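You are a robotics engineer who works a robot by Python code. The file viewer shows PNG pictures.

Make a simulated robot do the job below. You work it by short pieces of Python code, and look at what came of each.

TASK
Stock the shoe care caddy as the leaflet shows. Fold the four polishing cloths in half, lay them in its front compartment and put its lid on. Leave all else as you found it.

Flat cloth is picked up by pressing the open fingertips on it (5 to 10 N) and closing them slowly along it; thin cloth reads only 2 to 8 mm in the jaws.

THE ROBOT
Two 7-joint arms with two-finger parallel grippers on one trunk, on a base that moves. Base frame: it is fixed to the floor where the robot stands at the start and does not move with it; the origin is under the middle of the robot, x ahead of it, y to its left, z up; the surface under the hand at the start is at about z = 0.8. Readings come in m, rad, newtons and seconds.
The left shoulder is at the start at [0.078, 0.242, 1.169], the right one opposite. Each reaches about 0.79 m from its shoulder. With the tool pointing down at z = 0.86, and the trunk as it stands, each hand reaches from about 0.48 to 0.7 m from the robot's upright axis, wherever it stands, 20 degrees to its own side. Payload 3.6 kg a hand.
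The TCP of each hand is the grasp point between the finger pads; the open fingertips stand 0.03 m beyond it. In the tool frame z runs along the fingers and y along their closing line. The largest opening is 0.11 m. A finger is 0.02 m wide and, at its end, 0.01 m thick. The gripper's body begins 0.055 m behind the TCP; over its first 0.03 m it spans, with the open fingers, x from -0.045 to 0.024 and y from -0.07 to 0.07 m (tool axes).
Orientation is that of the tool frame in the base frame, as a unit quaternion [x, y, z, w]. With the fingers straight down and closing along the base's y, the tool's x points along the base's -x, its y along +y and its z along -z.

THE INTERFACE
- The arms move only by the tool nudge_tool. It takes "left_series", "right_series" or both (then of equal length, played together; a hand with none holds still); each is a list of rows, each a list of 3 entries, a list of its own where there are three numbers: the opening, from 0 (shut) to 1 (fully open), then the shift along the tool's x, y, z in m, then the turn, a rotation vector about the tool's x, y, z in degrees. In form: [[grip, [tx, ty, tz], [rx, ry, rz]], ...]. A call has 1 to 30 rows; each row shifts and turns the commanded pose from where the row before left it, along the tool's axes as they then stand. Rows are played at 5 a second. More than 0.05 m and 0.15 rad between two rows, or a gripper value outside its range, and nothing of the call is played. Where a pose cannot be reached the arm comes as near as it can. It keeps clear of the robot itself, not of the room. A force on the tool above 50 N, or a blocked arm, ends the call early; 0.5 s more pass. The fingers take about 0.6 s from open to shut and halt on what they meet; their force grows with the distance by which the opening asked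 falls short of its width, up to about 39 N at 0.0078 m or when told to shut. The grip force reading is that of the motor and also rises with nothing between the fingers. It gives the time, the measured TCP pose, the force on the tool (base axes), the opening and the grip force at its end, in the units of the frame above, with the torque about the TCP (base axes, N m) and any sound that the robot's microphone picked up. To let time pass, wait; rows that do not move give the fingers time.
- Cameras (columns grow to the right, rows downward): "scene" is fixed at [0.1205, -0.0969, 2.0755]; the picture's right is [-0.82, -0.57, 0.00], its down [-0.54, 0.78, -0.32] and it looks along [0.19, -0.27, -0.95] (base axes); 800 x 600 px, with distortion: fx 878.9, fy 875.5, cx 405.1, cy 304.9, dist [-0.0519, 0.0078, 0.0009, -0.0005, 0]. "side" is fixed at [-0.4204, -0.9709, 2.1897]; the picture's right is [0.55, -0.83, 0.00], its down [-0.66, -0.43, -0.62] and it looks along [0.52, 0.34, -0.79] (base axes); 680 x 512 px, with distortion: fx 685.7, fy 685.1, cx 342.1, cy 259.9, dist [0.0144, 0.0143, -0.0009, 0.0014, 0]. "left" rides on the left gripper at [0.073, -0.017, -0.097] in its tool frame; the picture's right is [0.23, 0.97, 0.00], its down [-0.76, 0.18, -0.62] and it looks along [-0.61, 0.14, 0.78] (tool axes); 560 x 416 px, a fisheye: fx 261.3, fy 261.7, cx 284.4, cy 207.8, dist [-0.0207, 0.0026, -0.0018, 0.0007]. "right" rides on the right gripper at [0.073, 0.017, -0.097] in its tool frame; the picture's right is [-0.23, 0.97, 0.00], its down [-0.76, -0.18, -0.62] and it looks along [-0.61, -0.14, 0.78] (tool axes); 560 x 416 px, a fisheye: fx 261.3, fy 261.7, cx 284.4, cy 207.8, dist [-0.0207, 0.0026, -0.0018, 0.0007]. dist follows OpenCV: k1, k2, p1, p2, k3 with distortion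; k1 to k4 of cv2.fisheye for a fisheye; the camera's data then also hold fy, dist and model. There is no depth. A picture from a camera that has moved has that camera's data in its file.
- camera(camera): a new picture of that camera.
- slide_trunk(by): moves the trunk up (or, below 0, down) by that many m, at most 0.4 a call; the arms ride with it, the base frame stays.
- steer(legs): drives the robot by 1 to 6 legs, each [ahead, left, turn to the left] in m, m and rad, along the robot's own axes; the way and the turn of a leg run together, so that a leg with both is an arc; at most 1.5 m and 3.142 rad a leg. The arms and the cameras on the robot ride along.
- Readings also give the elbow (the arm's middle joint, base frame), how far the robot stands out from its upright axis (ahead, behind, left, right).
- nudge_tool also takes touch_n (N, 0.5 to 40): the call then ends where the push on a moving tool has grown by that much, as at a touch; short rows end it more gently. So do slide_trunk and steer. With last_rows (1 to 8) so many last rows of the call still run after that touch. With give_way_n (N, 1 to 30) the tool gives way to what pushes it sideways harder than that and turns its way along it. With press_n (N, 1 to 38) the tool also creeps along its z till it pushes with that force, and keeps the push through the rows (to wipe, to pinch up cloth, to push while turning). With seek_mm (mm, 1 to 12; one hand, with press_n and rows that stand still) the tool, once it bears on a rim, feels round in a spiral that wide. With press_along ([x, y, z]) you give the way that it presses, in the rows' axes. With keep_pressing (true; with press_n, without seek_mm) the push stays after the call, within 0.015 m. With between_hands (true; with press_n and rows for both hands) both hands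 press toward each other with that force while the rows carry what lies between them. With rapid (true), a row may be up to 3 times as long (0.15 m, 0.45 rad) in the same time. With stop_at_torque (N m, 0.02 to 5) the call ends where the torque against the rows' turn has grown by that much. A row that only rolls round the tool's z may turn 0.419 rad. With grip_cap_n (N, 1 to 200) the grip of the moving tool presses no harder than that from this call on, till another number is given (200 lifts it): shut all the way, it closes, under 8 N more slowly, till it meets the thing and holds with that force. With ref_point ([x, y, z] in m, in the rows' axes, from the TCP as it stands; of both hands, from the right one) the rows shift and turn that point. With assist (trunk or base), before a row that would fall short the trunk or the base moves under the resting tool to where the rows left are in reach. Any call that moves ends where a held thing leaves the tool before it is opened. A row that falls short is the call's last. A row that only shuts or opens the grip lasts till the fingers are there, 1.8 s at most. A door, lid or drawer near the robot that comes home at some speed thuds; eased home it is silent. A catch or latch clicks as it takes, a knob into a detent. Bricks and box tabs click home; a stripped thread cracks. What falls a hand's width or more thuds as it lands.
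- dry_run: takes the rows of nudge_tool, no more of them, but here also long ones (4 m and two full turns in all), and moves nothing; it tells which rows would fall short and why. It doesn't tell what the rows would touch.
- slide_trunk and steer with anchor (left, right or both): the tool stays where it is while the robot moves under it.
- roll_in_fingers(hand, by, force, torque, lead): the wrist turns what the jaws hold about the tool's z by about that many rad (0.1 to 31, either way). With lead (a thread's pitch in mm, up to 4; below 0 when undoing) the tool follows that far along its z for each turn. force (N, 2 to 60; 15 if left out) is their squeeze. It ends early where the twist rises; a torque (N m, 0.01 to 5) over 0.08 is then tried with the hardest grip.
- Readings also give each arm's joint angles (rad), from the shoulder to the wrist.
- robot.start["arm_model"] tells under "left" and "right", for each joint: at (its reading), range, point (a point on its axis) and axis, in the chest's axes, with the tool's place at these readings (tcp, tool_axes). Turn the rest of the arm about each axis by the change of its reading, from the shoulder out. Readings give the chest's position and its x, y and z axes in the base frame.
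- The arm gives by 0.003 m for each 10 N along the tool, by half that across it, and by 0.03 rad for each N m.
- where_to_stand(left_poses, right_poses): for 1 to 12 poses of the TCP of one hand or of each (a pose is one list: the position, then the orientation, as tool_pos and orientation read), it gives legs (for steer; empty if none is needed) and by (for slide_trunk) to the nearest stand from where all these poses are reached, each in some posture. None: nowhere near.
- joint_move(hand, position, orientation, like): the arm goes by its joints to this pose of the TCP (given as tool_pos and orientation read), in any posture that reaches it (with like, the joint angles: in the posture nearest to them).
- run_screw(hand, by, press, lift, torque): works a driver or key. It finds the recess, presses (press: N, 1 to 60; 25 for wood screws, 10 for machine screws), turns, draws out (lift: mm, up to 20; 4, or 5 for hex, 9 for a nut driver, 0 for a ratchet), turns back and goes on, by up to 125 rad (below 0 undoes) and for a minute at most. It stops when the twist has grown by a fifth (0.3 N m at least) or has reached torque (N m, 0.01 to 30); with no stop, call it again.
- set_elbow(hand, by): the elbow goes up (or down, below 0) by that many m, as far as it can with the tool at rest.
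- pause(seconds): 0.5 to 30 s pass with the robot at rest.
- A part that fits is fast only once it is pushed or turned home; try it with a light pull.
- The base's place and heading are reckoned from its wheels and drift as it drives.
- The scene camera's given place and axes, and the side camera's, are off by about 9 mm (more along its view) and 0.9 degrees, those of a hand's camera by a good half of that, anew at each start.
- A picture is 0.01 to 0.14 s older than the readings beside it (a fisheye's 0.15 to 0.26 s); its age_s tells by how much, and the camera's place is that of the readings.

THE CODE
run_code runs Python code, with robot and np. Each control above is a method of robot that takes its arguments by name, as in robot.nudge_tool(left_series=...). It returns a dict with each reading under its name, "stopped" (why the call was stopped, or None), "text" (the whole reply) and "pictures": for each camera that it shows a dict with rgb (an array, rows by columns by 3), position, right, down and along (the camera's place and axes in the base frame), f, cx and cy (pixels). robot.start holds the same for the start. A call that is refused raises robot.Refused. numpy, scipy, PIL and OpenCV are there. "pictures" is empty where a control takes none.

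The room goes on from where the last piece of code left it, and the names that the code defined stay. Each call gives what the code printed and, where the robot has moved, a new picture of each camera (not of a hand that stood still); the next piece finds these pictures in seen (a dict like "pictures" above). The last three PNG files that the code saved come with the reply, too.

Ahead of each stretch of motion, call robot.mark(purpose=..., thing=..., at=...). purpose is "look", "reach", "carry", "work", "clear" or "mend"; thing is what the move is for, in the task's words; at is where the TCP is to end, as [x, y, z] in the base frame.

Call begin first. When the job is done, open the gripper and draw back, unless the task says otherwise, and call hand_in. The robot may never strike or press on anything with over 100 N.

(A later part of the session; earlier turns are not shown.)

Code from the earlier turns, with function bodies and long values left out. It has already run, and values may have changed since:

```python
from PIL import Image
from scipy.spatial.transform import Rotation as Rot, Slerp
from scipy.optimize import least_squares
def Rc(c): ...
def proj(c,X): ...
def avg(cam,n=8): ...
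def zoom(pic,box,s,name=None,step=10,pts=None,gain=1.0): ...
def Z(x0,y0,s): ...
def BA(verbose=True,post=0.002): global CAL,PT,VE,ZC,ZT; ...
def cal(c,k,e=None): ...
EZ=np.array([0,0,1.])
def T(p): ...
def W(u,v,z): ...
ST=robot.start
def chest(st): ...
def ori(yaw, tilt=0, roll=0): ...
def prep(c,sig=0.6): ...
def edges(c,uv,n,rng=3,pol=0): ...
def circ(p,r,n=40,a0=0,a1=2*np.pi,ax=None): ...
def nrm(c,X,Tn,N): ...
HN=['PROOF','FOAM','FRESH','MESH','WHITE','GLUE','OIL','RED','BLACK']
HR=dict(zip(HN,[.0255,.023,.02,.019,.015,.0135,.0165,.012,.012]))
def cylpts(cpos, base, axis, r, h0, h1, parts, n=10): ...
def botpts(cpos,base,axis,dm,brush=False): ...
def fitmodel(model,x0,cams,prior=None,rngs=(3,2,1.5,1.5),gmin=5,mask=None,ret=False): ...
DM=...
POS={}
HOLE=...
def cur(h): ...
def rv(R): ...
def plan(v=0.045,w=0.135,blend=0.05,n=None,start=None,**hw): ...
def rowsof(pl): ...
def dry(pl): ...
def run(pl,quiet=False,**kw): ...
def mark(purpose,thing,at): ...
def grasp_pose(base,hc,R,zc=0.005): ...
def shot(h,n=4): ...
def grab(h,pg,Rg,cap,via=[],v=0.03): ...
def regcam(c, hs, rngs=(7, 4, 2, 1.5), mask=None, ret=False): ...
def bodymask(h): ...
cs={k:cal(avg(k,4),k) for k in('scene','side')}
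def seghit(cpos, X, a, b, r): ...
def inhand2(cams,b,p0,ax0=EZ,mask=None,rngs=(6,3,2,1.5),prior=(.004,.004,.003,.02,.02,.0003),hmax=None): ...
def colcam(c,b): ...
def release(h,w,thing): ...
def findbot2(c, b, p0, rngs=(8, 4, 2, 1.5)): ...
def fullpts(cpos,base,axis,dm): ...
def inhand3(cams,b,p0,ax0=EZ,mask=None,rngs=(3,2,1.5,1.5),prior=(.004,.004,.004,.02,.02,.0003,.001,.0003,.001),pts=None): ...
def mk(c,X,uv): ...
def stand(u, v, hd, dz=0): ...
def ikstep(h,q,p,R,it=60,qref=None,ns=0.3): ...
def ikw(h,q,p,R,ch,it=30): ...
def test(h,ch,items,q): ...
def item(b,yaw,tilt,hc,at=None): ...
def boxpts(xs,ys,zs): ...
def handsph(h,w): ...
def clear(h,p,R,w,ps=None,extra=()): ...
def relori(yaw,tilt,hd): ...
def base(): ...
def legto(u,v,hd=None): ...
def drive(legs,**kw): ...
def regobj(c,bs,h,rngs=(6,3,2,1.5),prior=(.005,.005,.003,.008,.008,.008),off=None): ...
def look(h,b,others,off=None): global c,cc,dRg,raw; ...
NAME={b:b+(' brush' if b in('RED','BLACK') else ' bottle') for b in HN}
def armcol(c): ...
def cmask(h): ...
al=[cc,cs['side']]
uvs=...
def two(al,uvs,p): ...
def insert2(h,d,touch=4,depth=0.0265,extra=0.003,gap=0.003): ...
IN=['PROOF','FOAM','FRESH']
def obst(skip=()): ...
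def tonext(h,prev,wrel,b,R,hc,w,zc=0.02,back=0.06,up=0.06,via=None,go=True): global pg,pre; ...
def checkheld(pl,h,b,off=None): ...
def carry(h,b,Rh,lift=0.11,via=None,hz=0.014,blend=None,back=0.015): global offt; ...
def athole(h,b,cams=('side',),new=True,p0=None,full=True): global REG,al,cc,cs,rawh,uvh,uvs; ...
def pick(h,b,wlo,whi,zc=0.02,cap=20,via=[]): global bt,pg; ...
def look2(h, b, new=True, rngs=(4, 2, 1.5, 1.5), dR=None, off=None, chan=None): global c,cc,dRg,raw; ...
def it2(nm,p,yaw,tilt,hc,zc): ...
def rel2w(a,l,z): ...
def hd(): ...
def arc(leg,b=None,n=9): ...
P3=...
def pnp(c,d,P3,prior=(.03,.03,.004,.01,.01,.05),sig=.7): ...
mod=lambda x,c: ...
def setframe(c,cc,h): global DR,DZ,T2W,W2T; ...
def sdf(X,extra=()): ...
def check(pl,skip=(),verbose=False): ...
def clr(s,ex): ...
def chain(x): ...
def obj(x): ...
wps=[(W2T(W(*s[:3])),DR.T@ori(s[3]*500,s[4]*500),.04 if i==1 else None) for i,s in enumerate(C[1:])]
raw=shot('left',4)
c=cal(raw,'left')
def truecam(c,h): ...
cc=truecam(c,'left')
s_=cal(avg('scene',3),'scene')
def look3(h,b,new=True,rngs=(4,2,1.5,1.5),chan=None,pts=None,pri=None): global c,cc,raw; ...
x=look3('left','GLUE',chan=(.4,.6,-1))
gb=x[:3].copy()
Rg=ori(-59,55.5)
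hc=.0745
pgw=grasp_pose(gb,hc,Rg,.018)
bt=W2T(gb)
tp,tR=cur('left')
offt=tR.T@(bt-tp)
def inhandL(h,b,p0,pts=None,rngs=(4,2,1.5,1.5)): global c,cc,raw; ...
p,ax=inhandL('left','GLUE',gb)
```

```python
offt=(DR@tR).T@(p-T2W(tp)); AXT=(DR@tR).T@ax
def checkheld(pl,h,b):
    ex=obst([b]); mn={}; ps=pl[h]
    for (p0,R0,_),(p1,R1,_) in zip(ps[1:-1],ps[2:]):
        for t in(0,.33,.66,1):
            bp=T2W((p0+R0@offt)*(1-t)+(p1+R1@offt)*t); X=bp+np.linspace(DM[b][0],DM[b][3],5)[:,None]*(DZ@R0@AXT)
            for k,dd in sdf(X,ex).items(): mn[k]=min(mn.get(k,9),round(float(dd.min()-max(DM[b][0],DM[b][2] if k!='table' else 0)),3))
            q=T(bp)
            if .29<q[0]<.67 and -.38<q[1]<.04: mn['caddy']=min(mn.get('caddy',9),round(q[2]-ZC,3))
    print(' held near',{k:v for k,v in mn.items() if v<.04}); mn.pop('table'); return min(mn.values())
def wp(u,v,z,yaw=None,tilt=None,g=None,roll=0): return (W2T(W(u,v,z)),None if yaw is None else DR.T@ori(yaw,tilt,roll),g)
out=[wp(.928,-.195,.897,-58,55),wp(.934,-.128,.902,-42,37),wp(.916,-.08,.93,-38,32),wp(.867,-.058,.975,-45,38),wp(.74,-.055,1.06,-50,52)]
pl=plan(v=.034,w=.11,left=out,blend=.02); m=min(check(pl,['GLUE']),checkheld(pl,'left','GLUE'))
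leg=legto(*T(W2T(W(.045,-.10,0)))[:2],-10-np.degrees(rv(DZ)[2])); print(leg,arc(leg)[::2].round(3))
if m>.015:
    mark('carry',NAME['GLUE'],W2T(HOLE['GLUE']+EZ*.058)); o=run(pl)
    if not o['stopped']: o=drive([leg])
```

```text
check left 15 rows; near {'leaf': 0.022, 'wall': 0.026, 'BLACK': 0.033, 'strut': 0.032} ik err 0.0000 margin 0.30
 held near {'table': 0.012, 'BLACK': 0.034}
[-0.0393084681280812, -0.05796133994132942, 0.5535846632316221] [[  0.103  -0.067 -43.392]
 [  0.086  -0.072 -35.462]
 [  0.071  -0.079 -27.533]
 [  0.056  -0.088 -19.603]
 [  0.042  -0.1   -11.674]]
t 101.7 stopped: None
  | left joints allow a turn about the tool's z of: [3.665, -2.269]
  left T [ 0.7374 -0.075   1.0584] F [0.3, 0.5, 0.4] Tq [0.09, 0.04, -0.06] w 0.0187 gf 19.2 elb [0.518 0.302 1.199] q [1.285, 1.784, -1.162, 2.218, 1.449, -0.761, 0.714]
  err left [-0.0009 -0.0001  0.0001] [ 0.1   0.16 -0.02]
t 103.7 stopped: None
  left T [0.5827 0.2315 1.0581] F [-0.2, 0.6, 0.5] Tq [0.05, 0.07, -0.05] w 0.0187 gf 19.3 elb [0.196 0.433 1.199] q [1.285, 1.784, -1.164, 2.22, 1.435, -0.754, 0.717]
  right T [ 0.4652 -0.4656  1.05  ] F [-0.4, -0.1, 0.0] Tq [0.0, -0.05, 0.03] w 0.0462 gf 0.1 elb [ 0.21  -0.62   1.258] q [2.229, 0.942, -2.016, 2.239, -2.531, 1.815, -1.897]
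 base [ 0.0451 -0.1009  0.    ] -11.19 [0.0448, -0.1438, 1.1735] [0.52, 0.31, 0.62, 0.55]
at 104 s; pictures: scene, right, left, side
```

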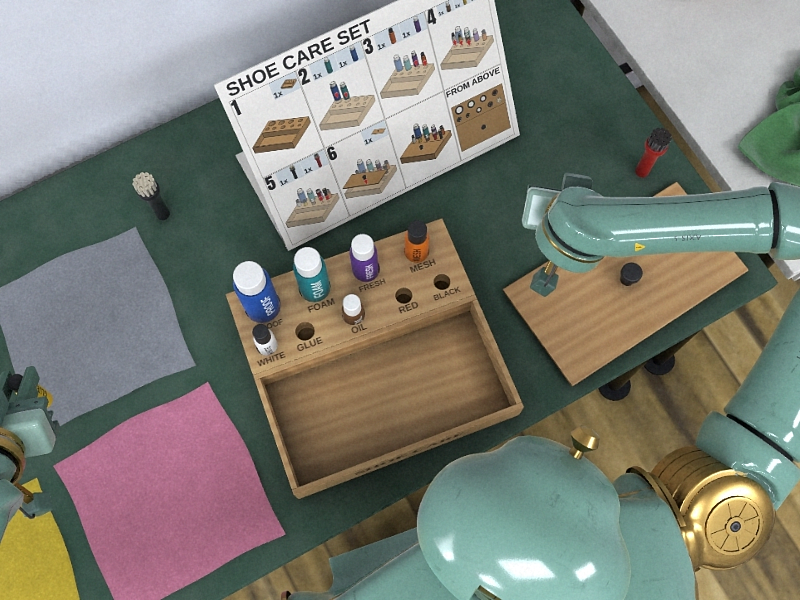

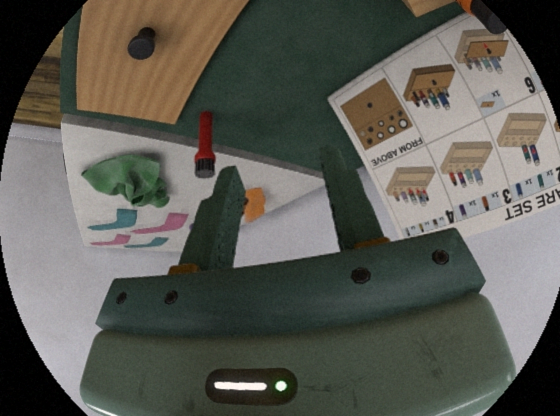

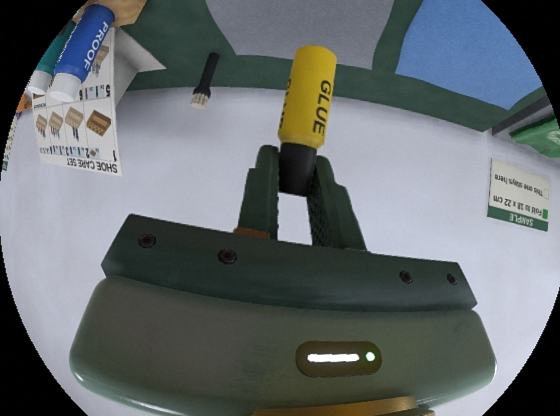

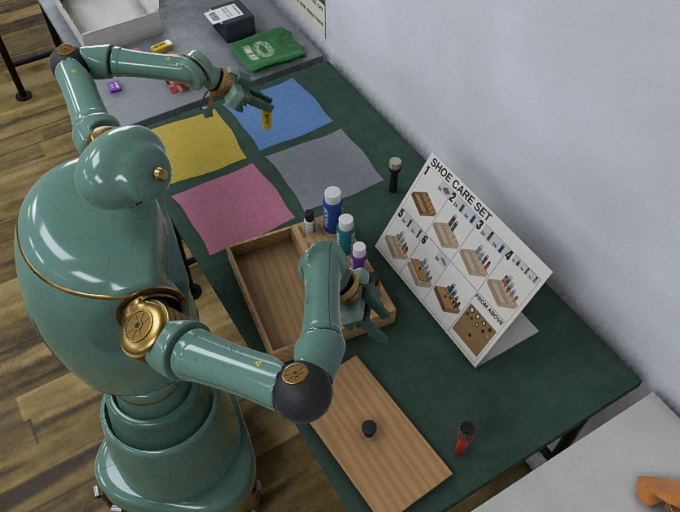

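```python
lfTR=W(.8409,-.5600,1.0643); lfBL=W(.692,-.1368,.8005); lfBR=W(.6917,-.559,.8005); tabFL=W(.2735,.6154,.8)
LID=[PT['lidFL'],PT['lidBL'],PT['lidBR'],PT['lidFR']] if 'lidFR' in PT else [PT['lidFL'],PT['lidBL'],PT['lidBR'],PT['lidFL']+PT['lidBR']-PT['lidBL']]
print([T(p) for p in LID],T(PT['knobT']))
SEG={'lfL':(lfBL,PT['lfTL']),'lfR':(lfBR,lfTR),'lfT':(PT['lfTL'],lfTR),'lfB':(lfBL,lfBR),'foot':(lfBL,P3['foot']),'tabB':(PT['tabBL'],PT['tabBR']),
     'cB':(PT['cBL'],PT['cBR']),'cL':(PT['cFL'],PT['cBL']),'cR':(PT['cBR'],PT['cFR']),'cF':(PT['cFR'],PT['cFL']),'iB':(PT['iBL'],PT['iBR']),'tabF':(tabFL,PT['tabFR'])}
for i in range(4): SEG['lid%d'%i]=(LID[i],LID[(i+1)%4])
def regworld(h,segs,bots=(),holes=(),rngs=(12,7,4,2,1.5),prior=(.012,.012,.003,.006,.006,.02),name=None,new=True,setf=True):
    global raw,c,cc
    if new: raw=shot(h,5)
    c=cal(raw,h); c0=truecam(c,h); prep(c0)
    def mk(x):
        cc=dict(c0); dR=Rot.from_rotvec(x[3:]).as_matrix(); cc['position']=c0['position']+x[:3]; cc['right'],cc['down'],cc['along']=Rc(c0)@dR.T; return cc
    Xs=[botpts(c0['position'],HOLE[b]-EZ*.0265 if b in IN else POS[b],EZ,DM[b],b in('RED','BLACK')) for b in bots]+[circ(HOLE[q],HR[q],30) for q in holes]
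    for s in segs:
        a,b=SEG[s]; n=int(np.clip(np.linalg.norm(b-a)/.008,10,60)); t=np.linspace(0.03,.97,n)[:,None]; d=(b-a)/np.linalg.norm(b-a); nn=np.cross(d,a-c0['position']); nn/=np.linalg.norm(nn)
        Xs.append((a*(1-t)+b*t,np.tile(nn,(n,1)),np.tile(d,(n,1))))
    X,N,Tn=[np.vstack([q[i] for q in Xs]) for i in range(3)]; vis=np.ones(len(X),bool); tp,tR=cur(h); w=ST[h+'_gripper_width']; tw=T2W(tp); tR=DR@tR
    for sg in(-1,1): vis&=~seghit(c0['position'],X,tw+tR@[0,sg*(w/2+.006),.022],tw+tR@[0,sg*(w/2+.01),-.05],.014)
    x=np.zeros(6)
    for rng in rngs:
        cc=mk(x); uv,n=nrm(cc,X,Tn,N); e,g=edges(cc,uv,n,rng); ok=(g>5)&vis&bodymask(h)(uv)&(np.hypot(uv[:,0]-c['cx'],uv[:,1]-c['cy'])<272)
        f=lambda x:np.r_[((((proj(mk(x),X)-e)*n).sum(1)))[ok]/max(1,rng/2.5),x/np.array(prior)]
        s=least_squares(f,x,loss='cauchy',f_scale=.7,x_scale=0.001); x=s.x
    cc=mk(x); print(' reg',h,'step',T(x[:3]),np.degrees(x[3:]).round(2),'med',round(np.median(np.abs(s.fun)),2),ok.sum())
    if setf: setframe(c,cc,h); print('  true-told TCP',T(T2W(tp)-tp),'DR',np.degrees(rv(DR)).round(2),'true base',T(T2W(np.r_[base()[:2],.9]))[:2])
    return zoom(cc,(0,0,560,260),2.2,name,0,proj(cc,X)[ok],1.3)
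FR={}
def savef(h): FR[h]=(DR,DZ,T2W,W2T)
def usef(h):
    global DR,DZ,T2W,W2T
    DR,DZ,T2W,W2T=FR[h]
def guess(h,dp,rot):
    global DR,DZ,T2W,W2T
    DR=Rot.from_rotvec(np.radians(rot)).as_matrix(); DZ=Rot.from_rotvec([0,0,rv(DR)[2]]).as_matrix(); a=np.r_[base()[:2],.9]; b=a+dp; R_=DZ.copy()
    T2W=lambda p:b+(np.asarray(p)-a)@R_.T; W2T=lambda p:a+(np.asarray(p)-b)@R_
guess('right',W(.004,.001,-.0037),[-.55,.1,1.0]); a=regworld('right',['lfR','lfB','lfT','lid0','lid1','lid2','lid3','tabF'],['RED']); savef('right')
guess('left',W(.004,.001,0.002),[-.3,-1.2,1.0]); b=regworld('left',['lfL','lfT','foot','tabB','cB'],['BLACK']); savef('left')
Image.fromarray(np.vstack([a,b])).save('a.png')
```

```text
[array([ 0.2948, -0.4037,  0.8075]), array([ 0.4739, -0.3921,  0.808 ]), array([ 0.4955, -0.7317,  0.81  ]), array([ 0.3164, -0.7434,  0.8096])] [ 0.3954 -0.5679  0.8403]
 reg right step [-0.0044 -0.0003  0.0006] [-0.11 -0.03  0.36] med 0.13 179
  true-told TCP [ 0.0065  0.0085 -0.0029] DR [-0.66  0.06  1.36] true base [ 0.0431 -0.1024]
 reg left step [ 0.0021  0.0173 -0.0002] [ 0.05  0.82 -1.13] med 0.22 186
  true-told TCP [-0.0002  0.0251  0.0002] DR [-0.26 -0.38 -0.13] true base [ 0.0441 -0.0746]
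at 104 s; pictures: a.png
```

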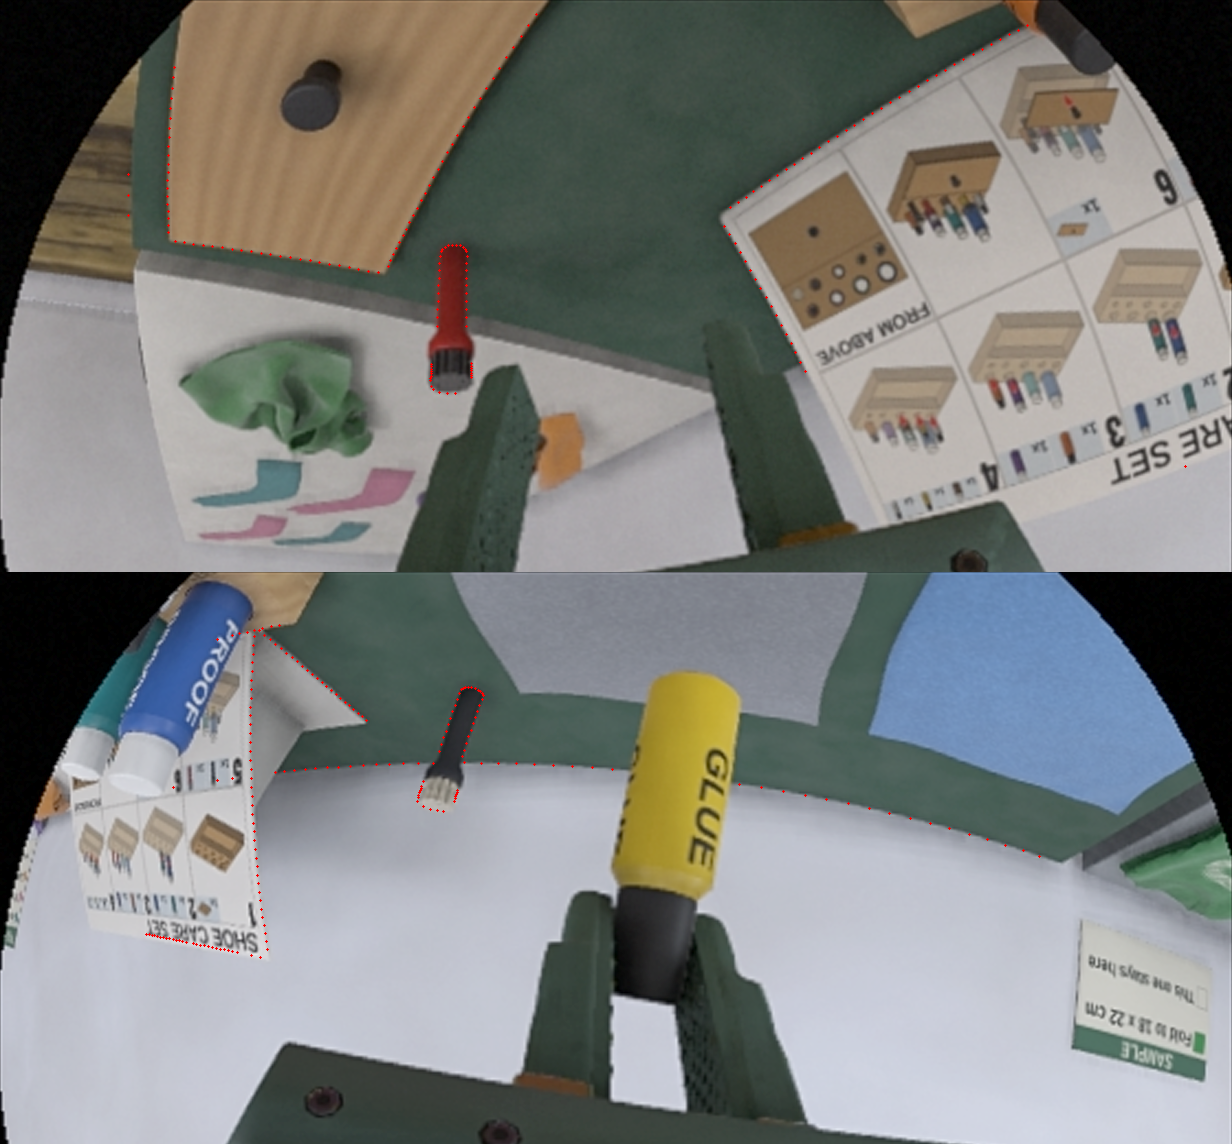

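```python
for k in('grBR','grBL','blBR','blBL','tabBL'): P3[k]=PT[k]
zz=lambda X,Y:Z(0,0,2.2)(X,Y-572)
cc=pnp(c,dict(lfTL=zz(270,960),foot=zz(367,722),tBLACK=zz(438,801),grBR=zz(520,692),grBL=zz(818,725),blBR=zz(869,734),blBL=zz(1120,814),tabBL=zz(1064,860),lfTR=zz(89,931)),P3,prior=(.015,.015,.003,.015,.015,.03))
setframe(c,cc,'left'); tp=cur('left')[0]; print(T(T2W(tp)-tp),np.degrees(rv(DR)),T(T2W(np.r_[base()[:2],.9]))); savef('left')
Rh=ori(-14,55.5); hovw=HOLE['GLUE']+EZ*.014-Rh@offt; print(T(hovw),clear('left',hovw-EZ*.04,Rh,.036,None,obst(['GLUE'])))
pl=plan(left=[wp(.50,.03,1.045),(W2T(hovw+W(-.02,.012,.05)),DR.T@Rh,None),(W2T(hovw),DR.T@Rh,None)],blend=[.08,.03])
print(check(pl,['GLUE'],True),checkheld(pl,'left','GLUE')); dry(pl)
```

```text
pnp shift [-0.0069  0.0092  0.0002] rot [ 0.33 -1.02  1.37] res {'lfTL': 0.7, 'foot': 0.3, 'tBLACK': 1.6, 'grBR': 0.6, 'grBL': 1.4, 'blBR': 1.4, 'blBL': 0.3, 'tabBL': 1.4, 'lfTR': 1.2}
[-0.0064  0.0123  0.0017] [ 0.3321 -1.0187  1.3669] [ 0.0468 -0.1013  0.9017]
[ 0.5308 -0.0953  0.9537] {'leaf': 0.166, 'wall': 0.434, 'table': 0.082, 'PROOF': 0.02, 'FOAM': 0.026, 'FRESH': 0.074, 'MESH': 0.147, 'WHITE': 0.006, 'OIL': 0.017, 'RED': 0.537, 'BLACK': 0.274, 'strut': 0.316}
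    [0.571 0.228 1.059] [ 1.29  1.77 -1.16  2.27  1.36 -0.79  0.83] elb [0.19 0.44 1.2 ] {}
    [0.559 0.195 1.056] [ 1.29  1.72 -1.16  2.37  1.23 -0.89  1.05] elb [0.2  0.43 1.19] {}
    [0.545 0.155 1.054] [ 1.29  1.63 -1.15  2.48  1.13 -1.06  1.29] elb [0.23 0.43 1.18] {}
    [0.53  0.114 1.051] [ 1.29  1.5  -1.15  2.51  1.09 -1.28  1.52] elb [0.26 0.42 1.16] {}
    [0.517 0.074 1.047] [ 1.29  1.33 -1.16  2.51  1.09 -1.54  1.73] elb [0.31 0.4  1.14] {}
    [0.508 0.032 1.041] [ 1.3   1.12 -1.21  2.51  1.11 -1.82  1.93] elb [0.36 0.36 1.11] {}
    [ 0.505 -0.009  1.03 ] [ 1.3   0.9  -1.28  2.51  1.13 -2.05  2.11] elb [0.4  0.31 1.09] {}
    [ 0.508 -0.05   1.016] [ 1.29  0.72 -1.34  2.51  1.11 -2.18  2.21] elb [0.42 0.27 1.07] {}
    [ 0.516 -0.084  0.992] [ 1.24  0.6  -1.39  2.4   1.01 -2.18  2.21] elb [0.43 0.23 1.05] {}
    [ 0.526 -0.092  0.967] [ 1.2   0.58 -1.43  2.32  0.88 -2.08  2.15] elb [0.43 0.23 1.04] {'PROOF': 0.028, 'FOAM': 0.032, 'WHITE': 0.029}
    [ 0.531 -0.095  0.954] [ 1.18  0.58 -1.44  2.28  0.81 -2.02  2.12] elb [0.42 0.23 1.03] {'PROOF': 0.024, 'FOAM': 0.026, 'WHITE': 0.021}
 check left 11 rows; near {'PROOF': 0.024, 'FOAM': 0.026, 'WHITE': 0.021} ik err 0.0582 margin 0.00
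 held near {'PROOF': 0.038, 'FOAM': 0.035, 'WHITE': 0.016, 'caddy': np.float64(0.014)}
-1 0.014
left hand would fall short: row 4, 5, 6, 7, 8 (row 4: joint 4 at its end (1 is at the shoulder); short by 0.03 m and 0.017 rad; another posture of the arm reaches the last pose; with assist the robot looks for a place from which the rows are in reach)
at 104 s; pictures: scene, side
```

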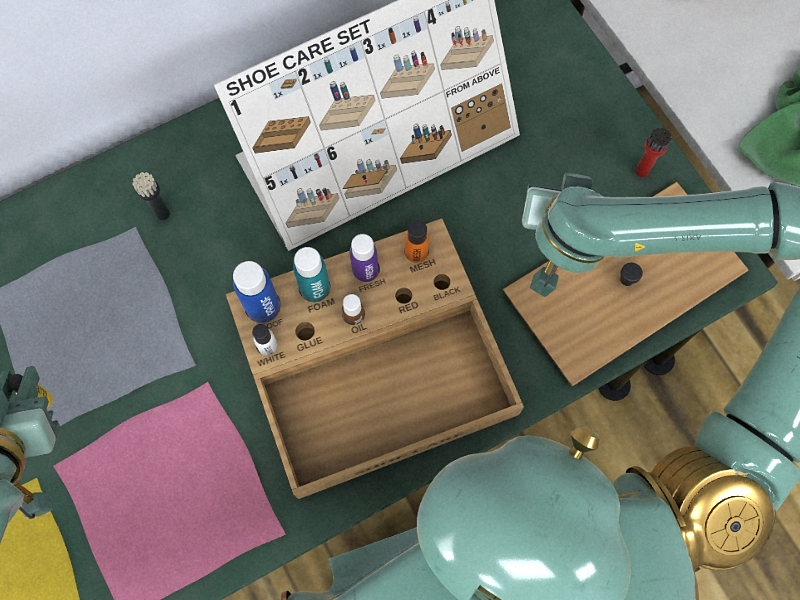

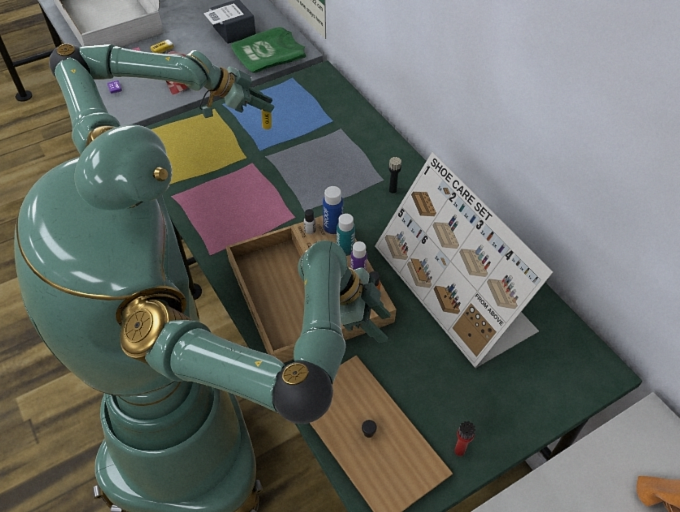

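```python
Rh=ori(-8,55.5); hovw=HOLE['GLUE']+EZ*.014-Rh@offt; print(clear('left',hovw-EZ*.04,Rh,.03,None,obst(['GLUE'])))
pl=plan(left=[wp(.595,.12,1.04,-6,54),wp(.562,.025,1.035),wp(.527,-.05,1.03,-4,55),(W2T(hovw+W(-.012,0.004,.05)),DR.T@Rh,None),(W2T(hovw),DR.T@Rh,None)],blend=[.05,.04,.03,.025])
m=min(check(pl,['GLUE']),checkheld(pl,'left','GLUE')); t=robot.dry_run(**rowsof(pl))['text']; print(t)
def athole(h,b,cams=('side','scene'),new=True,p0=None,pts=None,segs=('cB','cL','cR','iB'),hm=None):
    global cs,al,uvs,cc
    reg=regworld(h,[],holes=[q for q in HN if q not in IN],rngs=(9,5,3),new=new)
    cc,uvh=regcam(cc,[q for q in HN if q not in IN],rngs=(3,2,1.5),mask=bodymask(h)); setframe(c,cc,h); savef(h)
    if new: cs={k:cal(avg(k,4),k) for k in cams}
    tp,tR=cur(h); pe=T2W(tp)+DR@tR@offt; ae=DR@tR@AXT; print(' true-told',T(T2W(tp)-tp),np.degrees(rv(DR)).round(2),'expected base',T(pe-HOLE[b]),T(ae))
    p0=pe if p0 is None else HOLE[b]+p0; al=[cc]+list(cs.values()); m=cmask(h); hm=hm or DM[b][1]-.01
    for cm in([cc],al):
        p,ax,uvs=inhand2([colcam(q,b) for q in cm],b,p0,ae,mask=m,rngs=(2.5,1.5,1.5),hmax=hm,prior=(.003,.003,.003,.012,.012,.0003)); print(len(cm),'body',T(p-HOLE[b]),T(ax))
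    uvs[0]=np.vstack([uvs[0],uvh]); col=[]
    for q,uv in zip(al,uvs):
        mm=proj(q,p+[0,0,.015])[0]; s=4 if q['model']=='fisheye' else 11
        col.append(zoom(q,(mm[0]-220/s,mm[1]-290/s,mm[0]+224/s+1,mm[1]+294/s+1),s,None,0,uv,1.4)[:560,:420])
    Image.fromarray(np.hstack(col)).save('a.png')
if m>.01 and t.startswith('every'):
    o=run(pl); athole('left','GLUE')
```

```text
{'leaf': 0.164, 'wall': 0.437, 'table': 0.082, 'PROOF': 0.024, 'FOAM': 0.023, 'FRESH': 0.075, 'MESH': 0.149, 'WHITE': 0.008, 'OIL': 0.02, 'RED': 0.53, 'BLACK': 0.278, 'strut': 0.316}
 check left 11 rows; near {'PROOF': 0.026, 'FOAM': 0.024, 'WHITE': 0.021} ik err 0.0000 margin 0.07
 held near {'PROOF': 0.03, 'FOAM': 0.035, 'WHITE': 0.016, 'caddy': np.float64(0.014)}
every row is in reach
t 106.3 stopped: None
  | left joints allow a turn about the tool's z of: [6.109, -1.92]
  left T [ 0.5283 -0.1089  0.9524] F [-0.3, 0.8, 0.3] Tq [0.02, 0.07, -0.07] w 0.0187 gf 19.1 elb [0.442 0.199 1.045] q [1.269, 0.518, -1.531, 2.251, 0.941, -2.183, 2.36]
  err left [-0.0007 -0.001   0.0004] [ 0.02 -0.01 -0.03]
 reg left step [ 0.0017 -0.0015  0.0005] [-0.07  0.1   0.01] med 0.21 54
  true-told TCP [0.0034 0.0096 0.0021] DR [ 0.26 -0.91  1.38] true base [ 0.0484 -0.1029]
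 reg shift [0.0027 0.0005 0.0029] rot [ 0.55  1.31 -0.14] med 0.18 n 60
 true-told [0.0061 0.0098 0.0019] [0.83 0.39 1.23] expected base [ 0.0015 -0.0026  0.0143] [0.0175 0.0088 0.9998]
 dr -0.0001 sd [0.0019 0.0009 0.0013 0.0145 0.006  0.0002] e 0.10
1 body [ 0.0022 -0.003   0.0141] [-0.052   0.017   0.9985]
 dr 0.0000 sd [0.0003 0.0001 0.0001 0.0094 0.0046 0.    ] e 0.17
3 body [ 0.002  -0.003   0.0137] [0.0052 0.0196 0.9998]
at 106 s; pictures: scene, left, side, a.png
```

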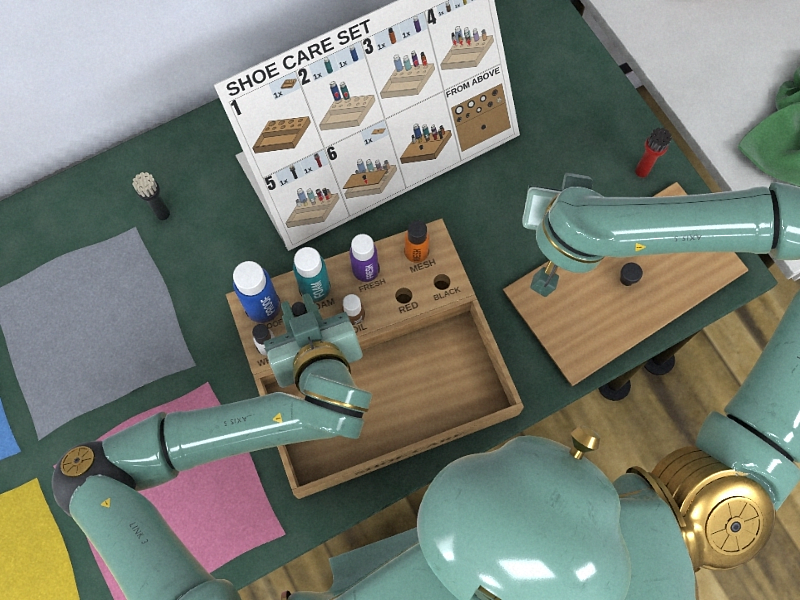

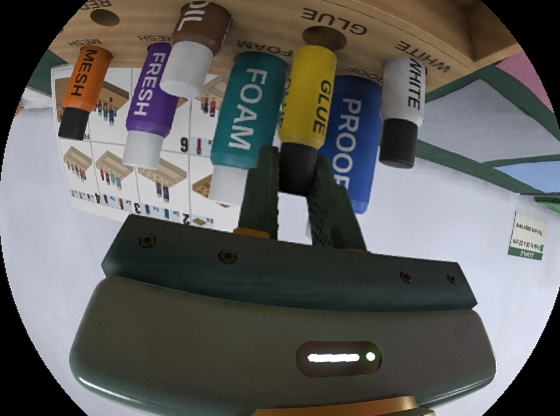

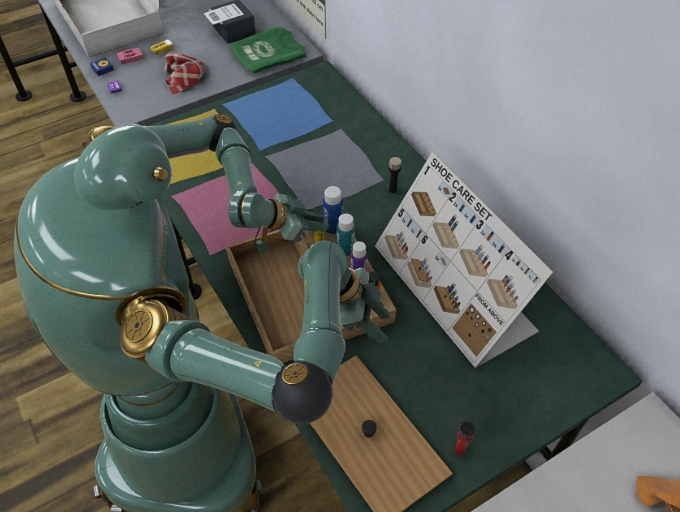

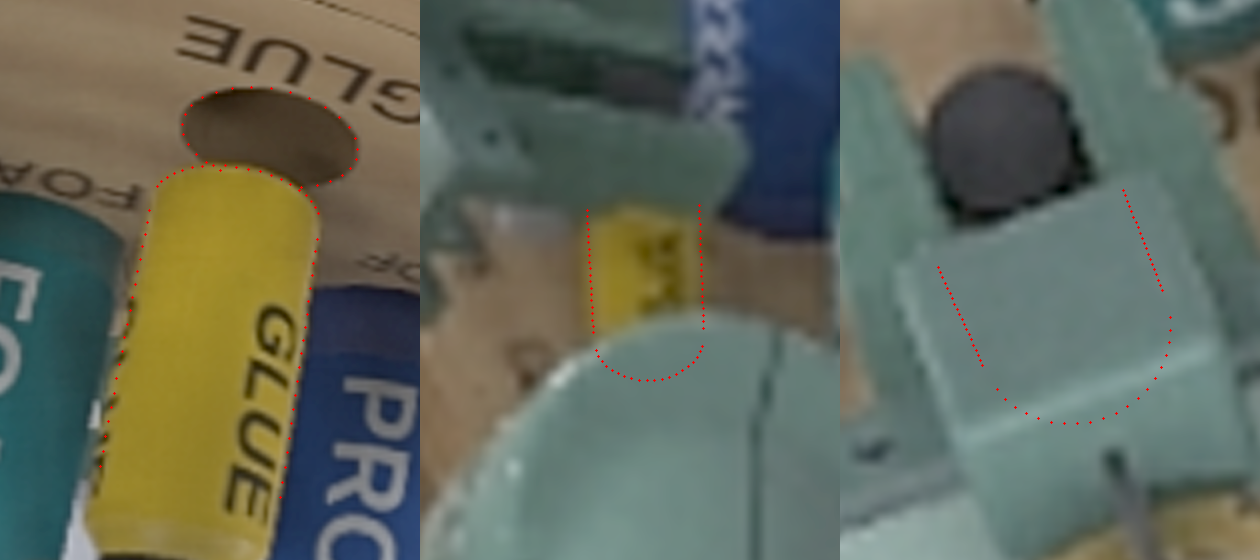

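```python
def mk(c_,X,uv):
    if c_['model']=='fisheye': return bodymask('left')(uv)
    return cmask('left')(c_,X,uv) if c_ is cs['side'] else X[:,2]>HOLE['GLUE'][2]+.014+.082
def pts_(cpos,base,axis,dm):
    a=[cylpts(cpos,base,axis,dm[0],0,dm[1]-0.008,'sb',16),cylpts(cpos,base,axis,dm[2],dm[1],dm[3],'sbt',12)]
    return [np.vstack([q[i] for q in a]) for i in range(3)]
p,ax,uvs=inhand3(al,'GLUE',HOLE['GLUE']+W(.0015,-.003,.014),mask=mk,rngs=(2,1.5,1.5),pts=pts_); print(T(p-HOLE['GLUE']),T(ax))
col=[]
for q,uv in zip(al,uvs):
    mm=proj(q,p+[0,0,.04])[0]; s=3 if q['model']=='fisheye' else 13
    col.append(zoom(q,(mm[0]-220/s,mm[1]-290/s,mm[0]+224/s+1,mm[1]+294/s+1),s,None,0,uv,1.4)[:560,:420])
Image.fromarray(np.hstack(col)).save('a.png')
```

```text
ddm [ 0.0002  0.0005 -0.0001  0.    ] sd [0.0003 0.0001 0.0002 0.004  0.0019] e 0.16
[ 0.0024 -0.0029  0.0138] [-0.0207  0.0092  0.9997]
at 106 s; pictures: a.png
```

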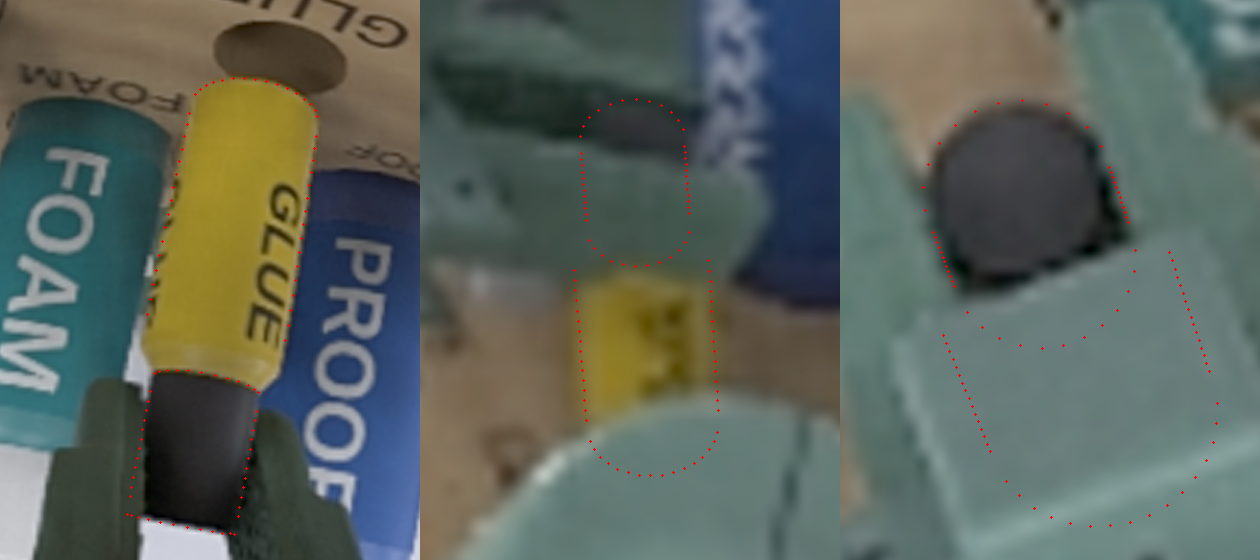

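```python
o=insert2('left',DZ.T@W(.0017,-.0029,.0138))
```

```text
stage 1 foot err [0.0008 0.001  0.0005] None
t 109.4 stopped: stopped in row 8 (left hand): the force on the tool changed by as much as was asked; the commanded pose now lies on the row's line, as far along as the tool got
  | left joints allow a turn about the tool's z of: [6.109, -2.094]
  | stopped in row 8 (left hand): the force on the tool changed by as much as was asked; the commanded pose now lies on the row's line, as far along as the tool got
  left T [ 0.527  -0.1062  0.9139] F [-0.3, 0.6, 2.5] Tq [0.04, 0.06, -0.05] w 0.0187 gf 18.9 elb [0.435 0.203 1.033] q [1.229, 0.527, -1.618, 2.201, 0.789, -2.08, 2.354]
  err left [ 0.0003 -0.0002  0.0048] [-0.15 -0.33 -0.13]
 base now -0.0247 from the top
at 109 s; pictures: scene, left, side
```

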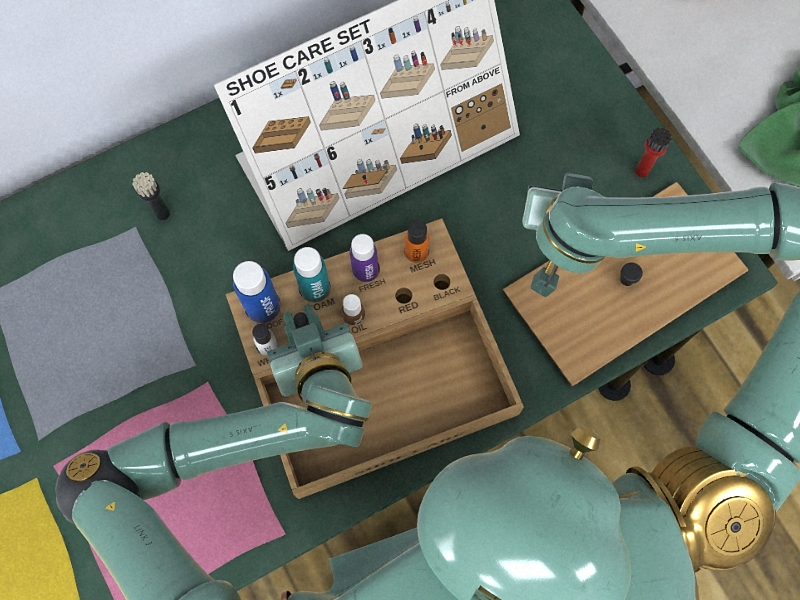

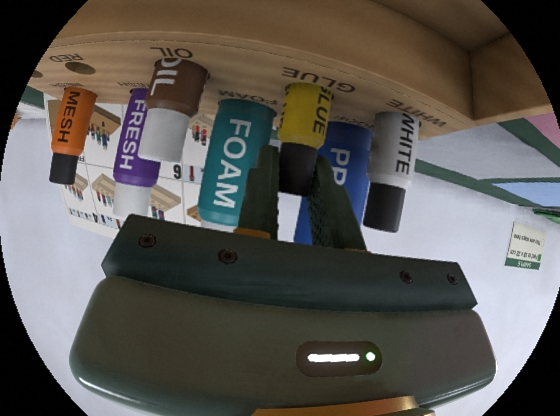

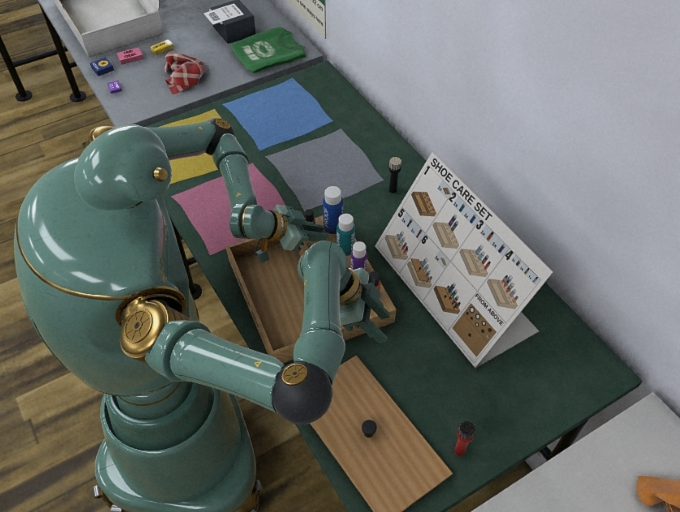

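```python
IN.append('GLUE')
_obst=obst
def obst(skip=()): return _obst(skip)+([] if 'knob' in skip else [('knob',PT['knobT'],.016,.841)])
def check2(pl,skip=(),verbose=False):
    out=[]
    for h in pl: usef(h); out.append(check({h:pl[h]},skip,verbose))
    return min(out)
hcB=.055; RB=ori(-20,52); RR=ori(-50,47)
def flat(R): f=R[:,2]*[1,1,0]; return f/np.linalg.norm(f)
usef('left'); tp,tR=cur('left'); preB=grasp_pose(POS['BLACK'],hcB,RB,.016)-flat(RB)*.045+EZ*.012
wl=[(tp+W(-.012,0,.085),tR,.03),wp(.55,.015,1.035),wp(.66,.075,1.0,-15,53,.045),(W2T(preB-flat(RB)*.03+EZ*.025),DR.T@RB,None),(W2T(preB),DR.T@RB,.045)]
usef('right'); preR=grasp_pose(POS['RED'],hcB,RR,.016)-flat(RR)*.045+EZ*.015
wr=[(W2T(preR-flat(RR)*.02+EZ*.04),DR.T@RR,None),(W2T(preR),DR.T@RR,.045)]
pl=plan(start={'left':(tp,tR,.03)},left=wl,right=wr,blend=.04); m=check2(pl,['GLUE']); t=robot.dry_run(**rowsof(pl))['text']; print(m,t)
if m>.007 and t.startswith('every'):
    release('left',.03,NAME['GLUE']); usef('left'); mark('reach','BLACK brush and RED brush',W2T(preB+flat(RB)*.045-EZ*.012)); o=run(pl)
    a=zoom(shot('left'),(200,10,400,250),3,None,10,None,1.6); b=zoom(shot('right'),(180,10,380,250),3,None,10,None,1.6); Image.fromarray(np.hstack([a,b])).save('a.png')
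```

```text
check left 13 rows; near {'PROOF': 0.024, 'FOAM': 0.024, 'WHITE': 0.008, 'OIL': 0.024, 'BLACK': 0.024} ik err 0.0000 margin 0.04
 check right 13 rows; near {'RED': 0.025, 'knob': 0.037} ik err 0.0159 margin 0.00
-1 every row is in reach
at 109 s; pictures: scene, side
```

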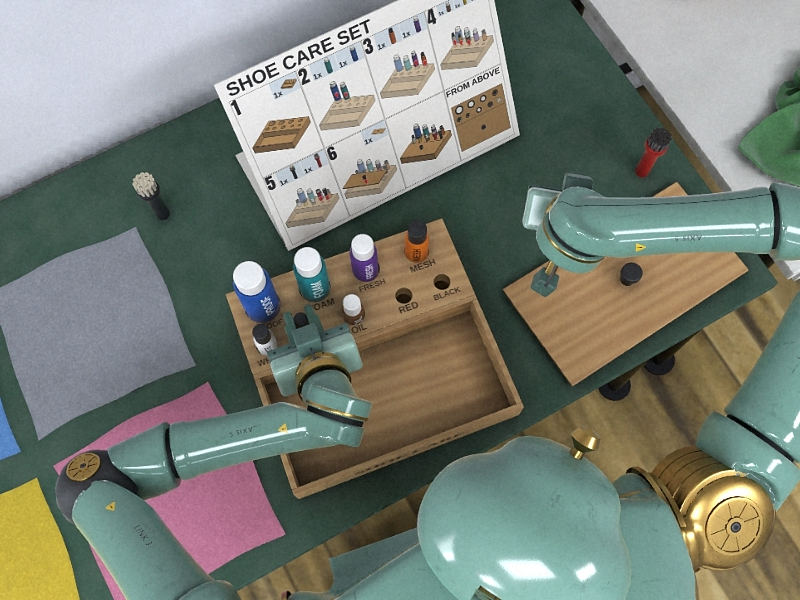

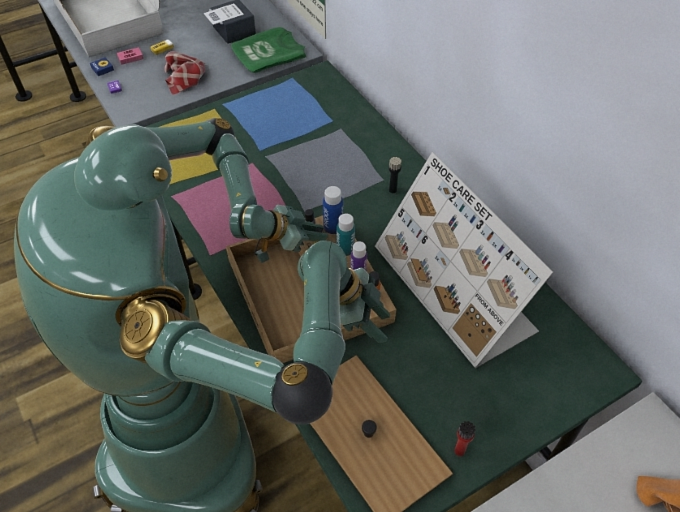

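```python
usef('right')
for yaw,tilt in[(-50,47),(-35,47),(-60,35),(-40,38),(-25,45)]:
    R=ori(yaw,tilt); p=grasp_pose(POS['RED'],hcB,R,.016); Rh=ori(-15,tilt); ph=grasp_pose(HOLE['RED']-EZ*.026,hcB,Rh,.016); print(yaw,tilt)
    test('right',chest(ST),[('pre',W2T(p-flat(R)*.045+EZ*.015),DR.T@R),('g',W2T(p),DR.T@R),('hole',W2T(ph),DR.T@Rh)],ST['right_joint angles'])
usef('left')
for yaw in(-45,-30,-15):
    Rh=ori(yaw,52); ph=grasp_pose(HOLE['BLACK']-EZ*.026,hcB,Rh,.016); test('left',chest(ST),[('Bh%d'%yaw,W2T(ph+EZ*.05),DR.T@Rh),('Bh',W2T(ph),DR.T@Rh)],ST['left_joint angles']); print({k:v for k,v in clear('left',ph,Rh,.036,None,obst(['BLACK'])).items() if v<.05})
```

```text
-50 47
pre      e 0.0177 mg 0.00 [ 1.9   1.08 -2.31  1.79 -2.86  1.24 -1.55] elb [ 0.18 -0.65  1.18] d 0.421
g        e 0.0017 mg 0.00 [ 1.7   1.06 -2.09  1.57 -2.86  1.12 -1.66] elb [ 0.19 -0.64  1.15] d 0.466
hole     e 0.0000 mg 0.01 [ 2.04  0.06 -2.39  2.05 -2.85  1.47 -1.12] elb [ 0.37 -0.41  1.24] d 0.363
-35 47
pre      e 0.0207 mg 0.00 [ 1.59  1.3  -1.92  1.82 -2.86  1.01 -1.85] elb [ 0.12 -0.66  1.15] d 0.414
g        e 0.0000 mg 0.02 [ 1.48  1.2  -1.8   1.59 -2.85  0.89 -1.91] elb [ 0.15 -0.65  1.13] d 0.461
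hole     e 0.0000 mg 0.01 [ 2.04  0.06 -2.39  2.05 -2.85  1.47 -1.12] elb [ 0.37 -0.41  1.24] d 0.363
-60 35
pre      e 0.0000 mg 0.24 [ 1.78  1.05 -2.05  1.64 -2.62  1.36 -1.78] elb [ 0.2  -0.64  1.17] d 0.453
g        e 0.0000 mg 0.34 [ 1.7   1.   -2.01  1.41 -2.53  1.22 -1.86] elb [ 0.21 -0.63  1.15] d 0.494
hole     e 0.0000 mg 0.21 [ 1.94  0.24 -2.19  1.99 -2.65  1.41 -1.45] elb [ 0.36 -0.46  1.22] d 0.377
-40 38
pre      e 0.0000 mg 0.18 [ 1.67  1.24 -1.93  1.75 -2.68  1.1  -2.01] elb [ 0.14 -0.66  1.15] d 0.429
g        e 0.0000 mg 0.30 [ 1.61  1.14 -1.89  1.51 -2.56  0.98 -2.08] elb [ 0.17 -0.65  1.14] d 0.477
hole     e 0.0000 mg 0.15 [ 1.96  0.21 -2.23  2.01 -2.71  1.43 -1.38] elb [ 0.36 -0.45  1.22] d 0.372
-25 45
pre      e 0.0000 mg 0.12 [ 1.5   1.37 -1.8   1.79 -2.75  0.79 -2.09] elb [ 0.1  -0.66  1.14] d 0.422
g        e 0.0000 mg 0.23 [ 1.43  1.24 -1.72  1.56 -2.63  0.7  -2.17] elb [ 0.14 -0.66  1.13] d 0.468
hole     e 0.0000 mg 0.04 [ 2.02  0.1  -2.35  2.04 -2.82  1.46 -1.18] elb [ 0.37 -0.42  1.24] d 0.364
Bh-45    e 0.0000 mg 0.55 [ 1.39  0.15 -1.61  1.85  0.76 -1.42  1.66] elb [0.46 0.08 1.06] d 0.408
Bh       e 0.0000 mg 0.55 [ 1.22  0.15 -1.58  1.77  0.6  -1.35  1.58] elb [0.44 0.09 1.02] d 0.425
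{'FRESH': 0.036, 'MESH': 0.01, 'OIL': 0.031}
Bh-30    e 0.0000 mg 0.43 [ 1.29  0.03 -1.54  1.79  0.8  -1.79  1.93] elb [0.44 0.05 1.04] d 0.421
Bh       e 0.0000 mg 0.43 [ 1.14  0.03 -1.54  1.71  0.61 -1.68  1.84] elb [0.42 0.05 1.  ] d 0.437
{'MESH': 0.017}
Bh-15    e 0.0000 mg 0.29 [ 1.2  -0.11 -1.47  1.67  0.84 -2.12  2.18] elb [0.41 0.01 1.02] d 0.447
Bh       e 0.0000 mg 0.30 [ 1.06 -0.11 -1.48  1.59  0.63 -1.98  2.08] elb [0.39 0.01 0.98] d 0.462
{'MESH': 0.023}
at 109 s; pictures: none, as the robot has not moved
```

```python
hcR=.053; RR=ori(-38,39)
usef('right'); preR=grasp_pose(POS['RED'],hcR,RR,.018)-flat(RR)*.048+EZ*.02
wr=[(W2T(preR-flat(RR)*.015+EZ*.05),DR.T@RR,None),(W2T(preR),DR.T@RR,.045)]
pl=plan(start={'left':(tp,tR,.03)},left=wl,right=wr,blend=.04); m=check2(pl,['GLUE']); t=robot.dry_run(**rowsof(pl))['text']; print(m,t)
if m>.007 and t.startswith('every'):
    release('left',.03,NAME['GLUE']); usef('left'); mark('reach','BLACK brush and RED brush',W2T(preB+flat(RB)*.045-EZ*.012)); o=run(pl)
    a=zoom(shot('left'),(200,10,400,250),3,None,10,None,1.6); b=zoom(shot('right'),(180,10,380,250),3,None,10,None,1.6); Image.fromarray(np.hstack([a,b])).save('a.png')
```

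```text
check left 13 rows; near {'PROOF': 0.024, 'FOAM': 0.024, 'WHITE': 0.008, 'OIL': 0.024, 'BLACK': 0.024} ik err 0.0000 margin 0.04
 check right 13 rows; near {'RED': 0.029} ik err 0.0000 margin 0.16
0.008 every row is in reach
t 113.1 stopped: None
  | left joints allow a turn about the tool's z of: [5.236, -3.491]
  | right joints allow a turn about the tool's z of: [5.236, -1.222]
  left T [0.7867 0.0129 0.8746] F [-0.3, 0.7, 0.6] Tq [0.04, 0.05, -0.04] w 0.0458 gf 0.1 elb [0.428 0.248 1.058] q [1.253, 0.681, -1.368, 1.281, 0.798, -0.675, 0.981]
  right T [ 0.4826 -0.67    0.8908] F [-0.3, 0.7, 0.1] Tq [-0.08, -0.03, 0.0] w 0.0462 gf 0.1 elb [ 0.139 -0.659  1.169] q [1.834, 1.244, -2.133, 1.789, -2.683, 1.042, -1.944]
  err left [-0.0003 -0.     -0.0003] [ 0.19  0.14 -0.03]
  err right [0.0002 0.0004 0.0006] [-0.01 -0.01 -0.11]
at 113 s; pictures: scene, right, left, side, a.png
```

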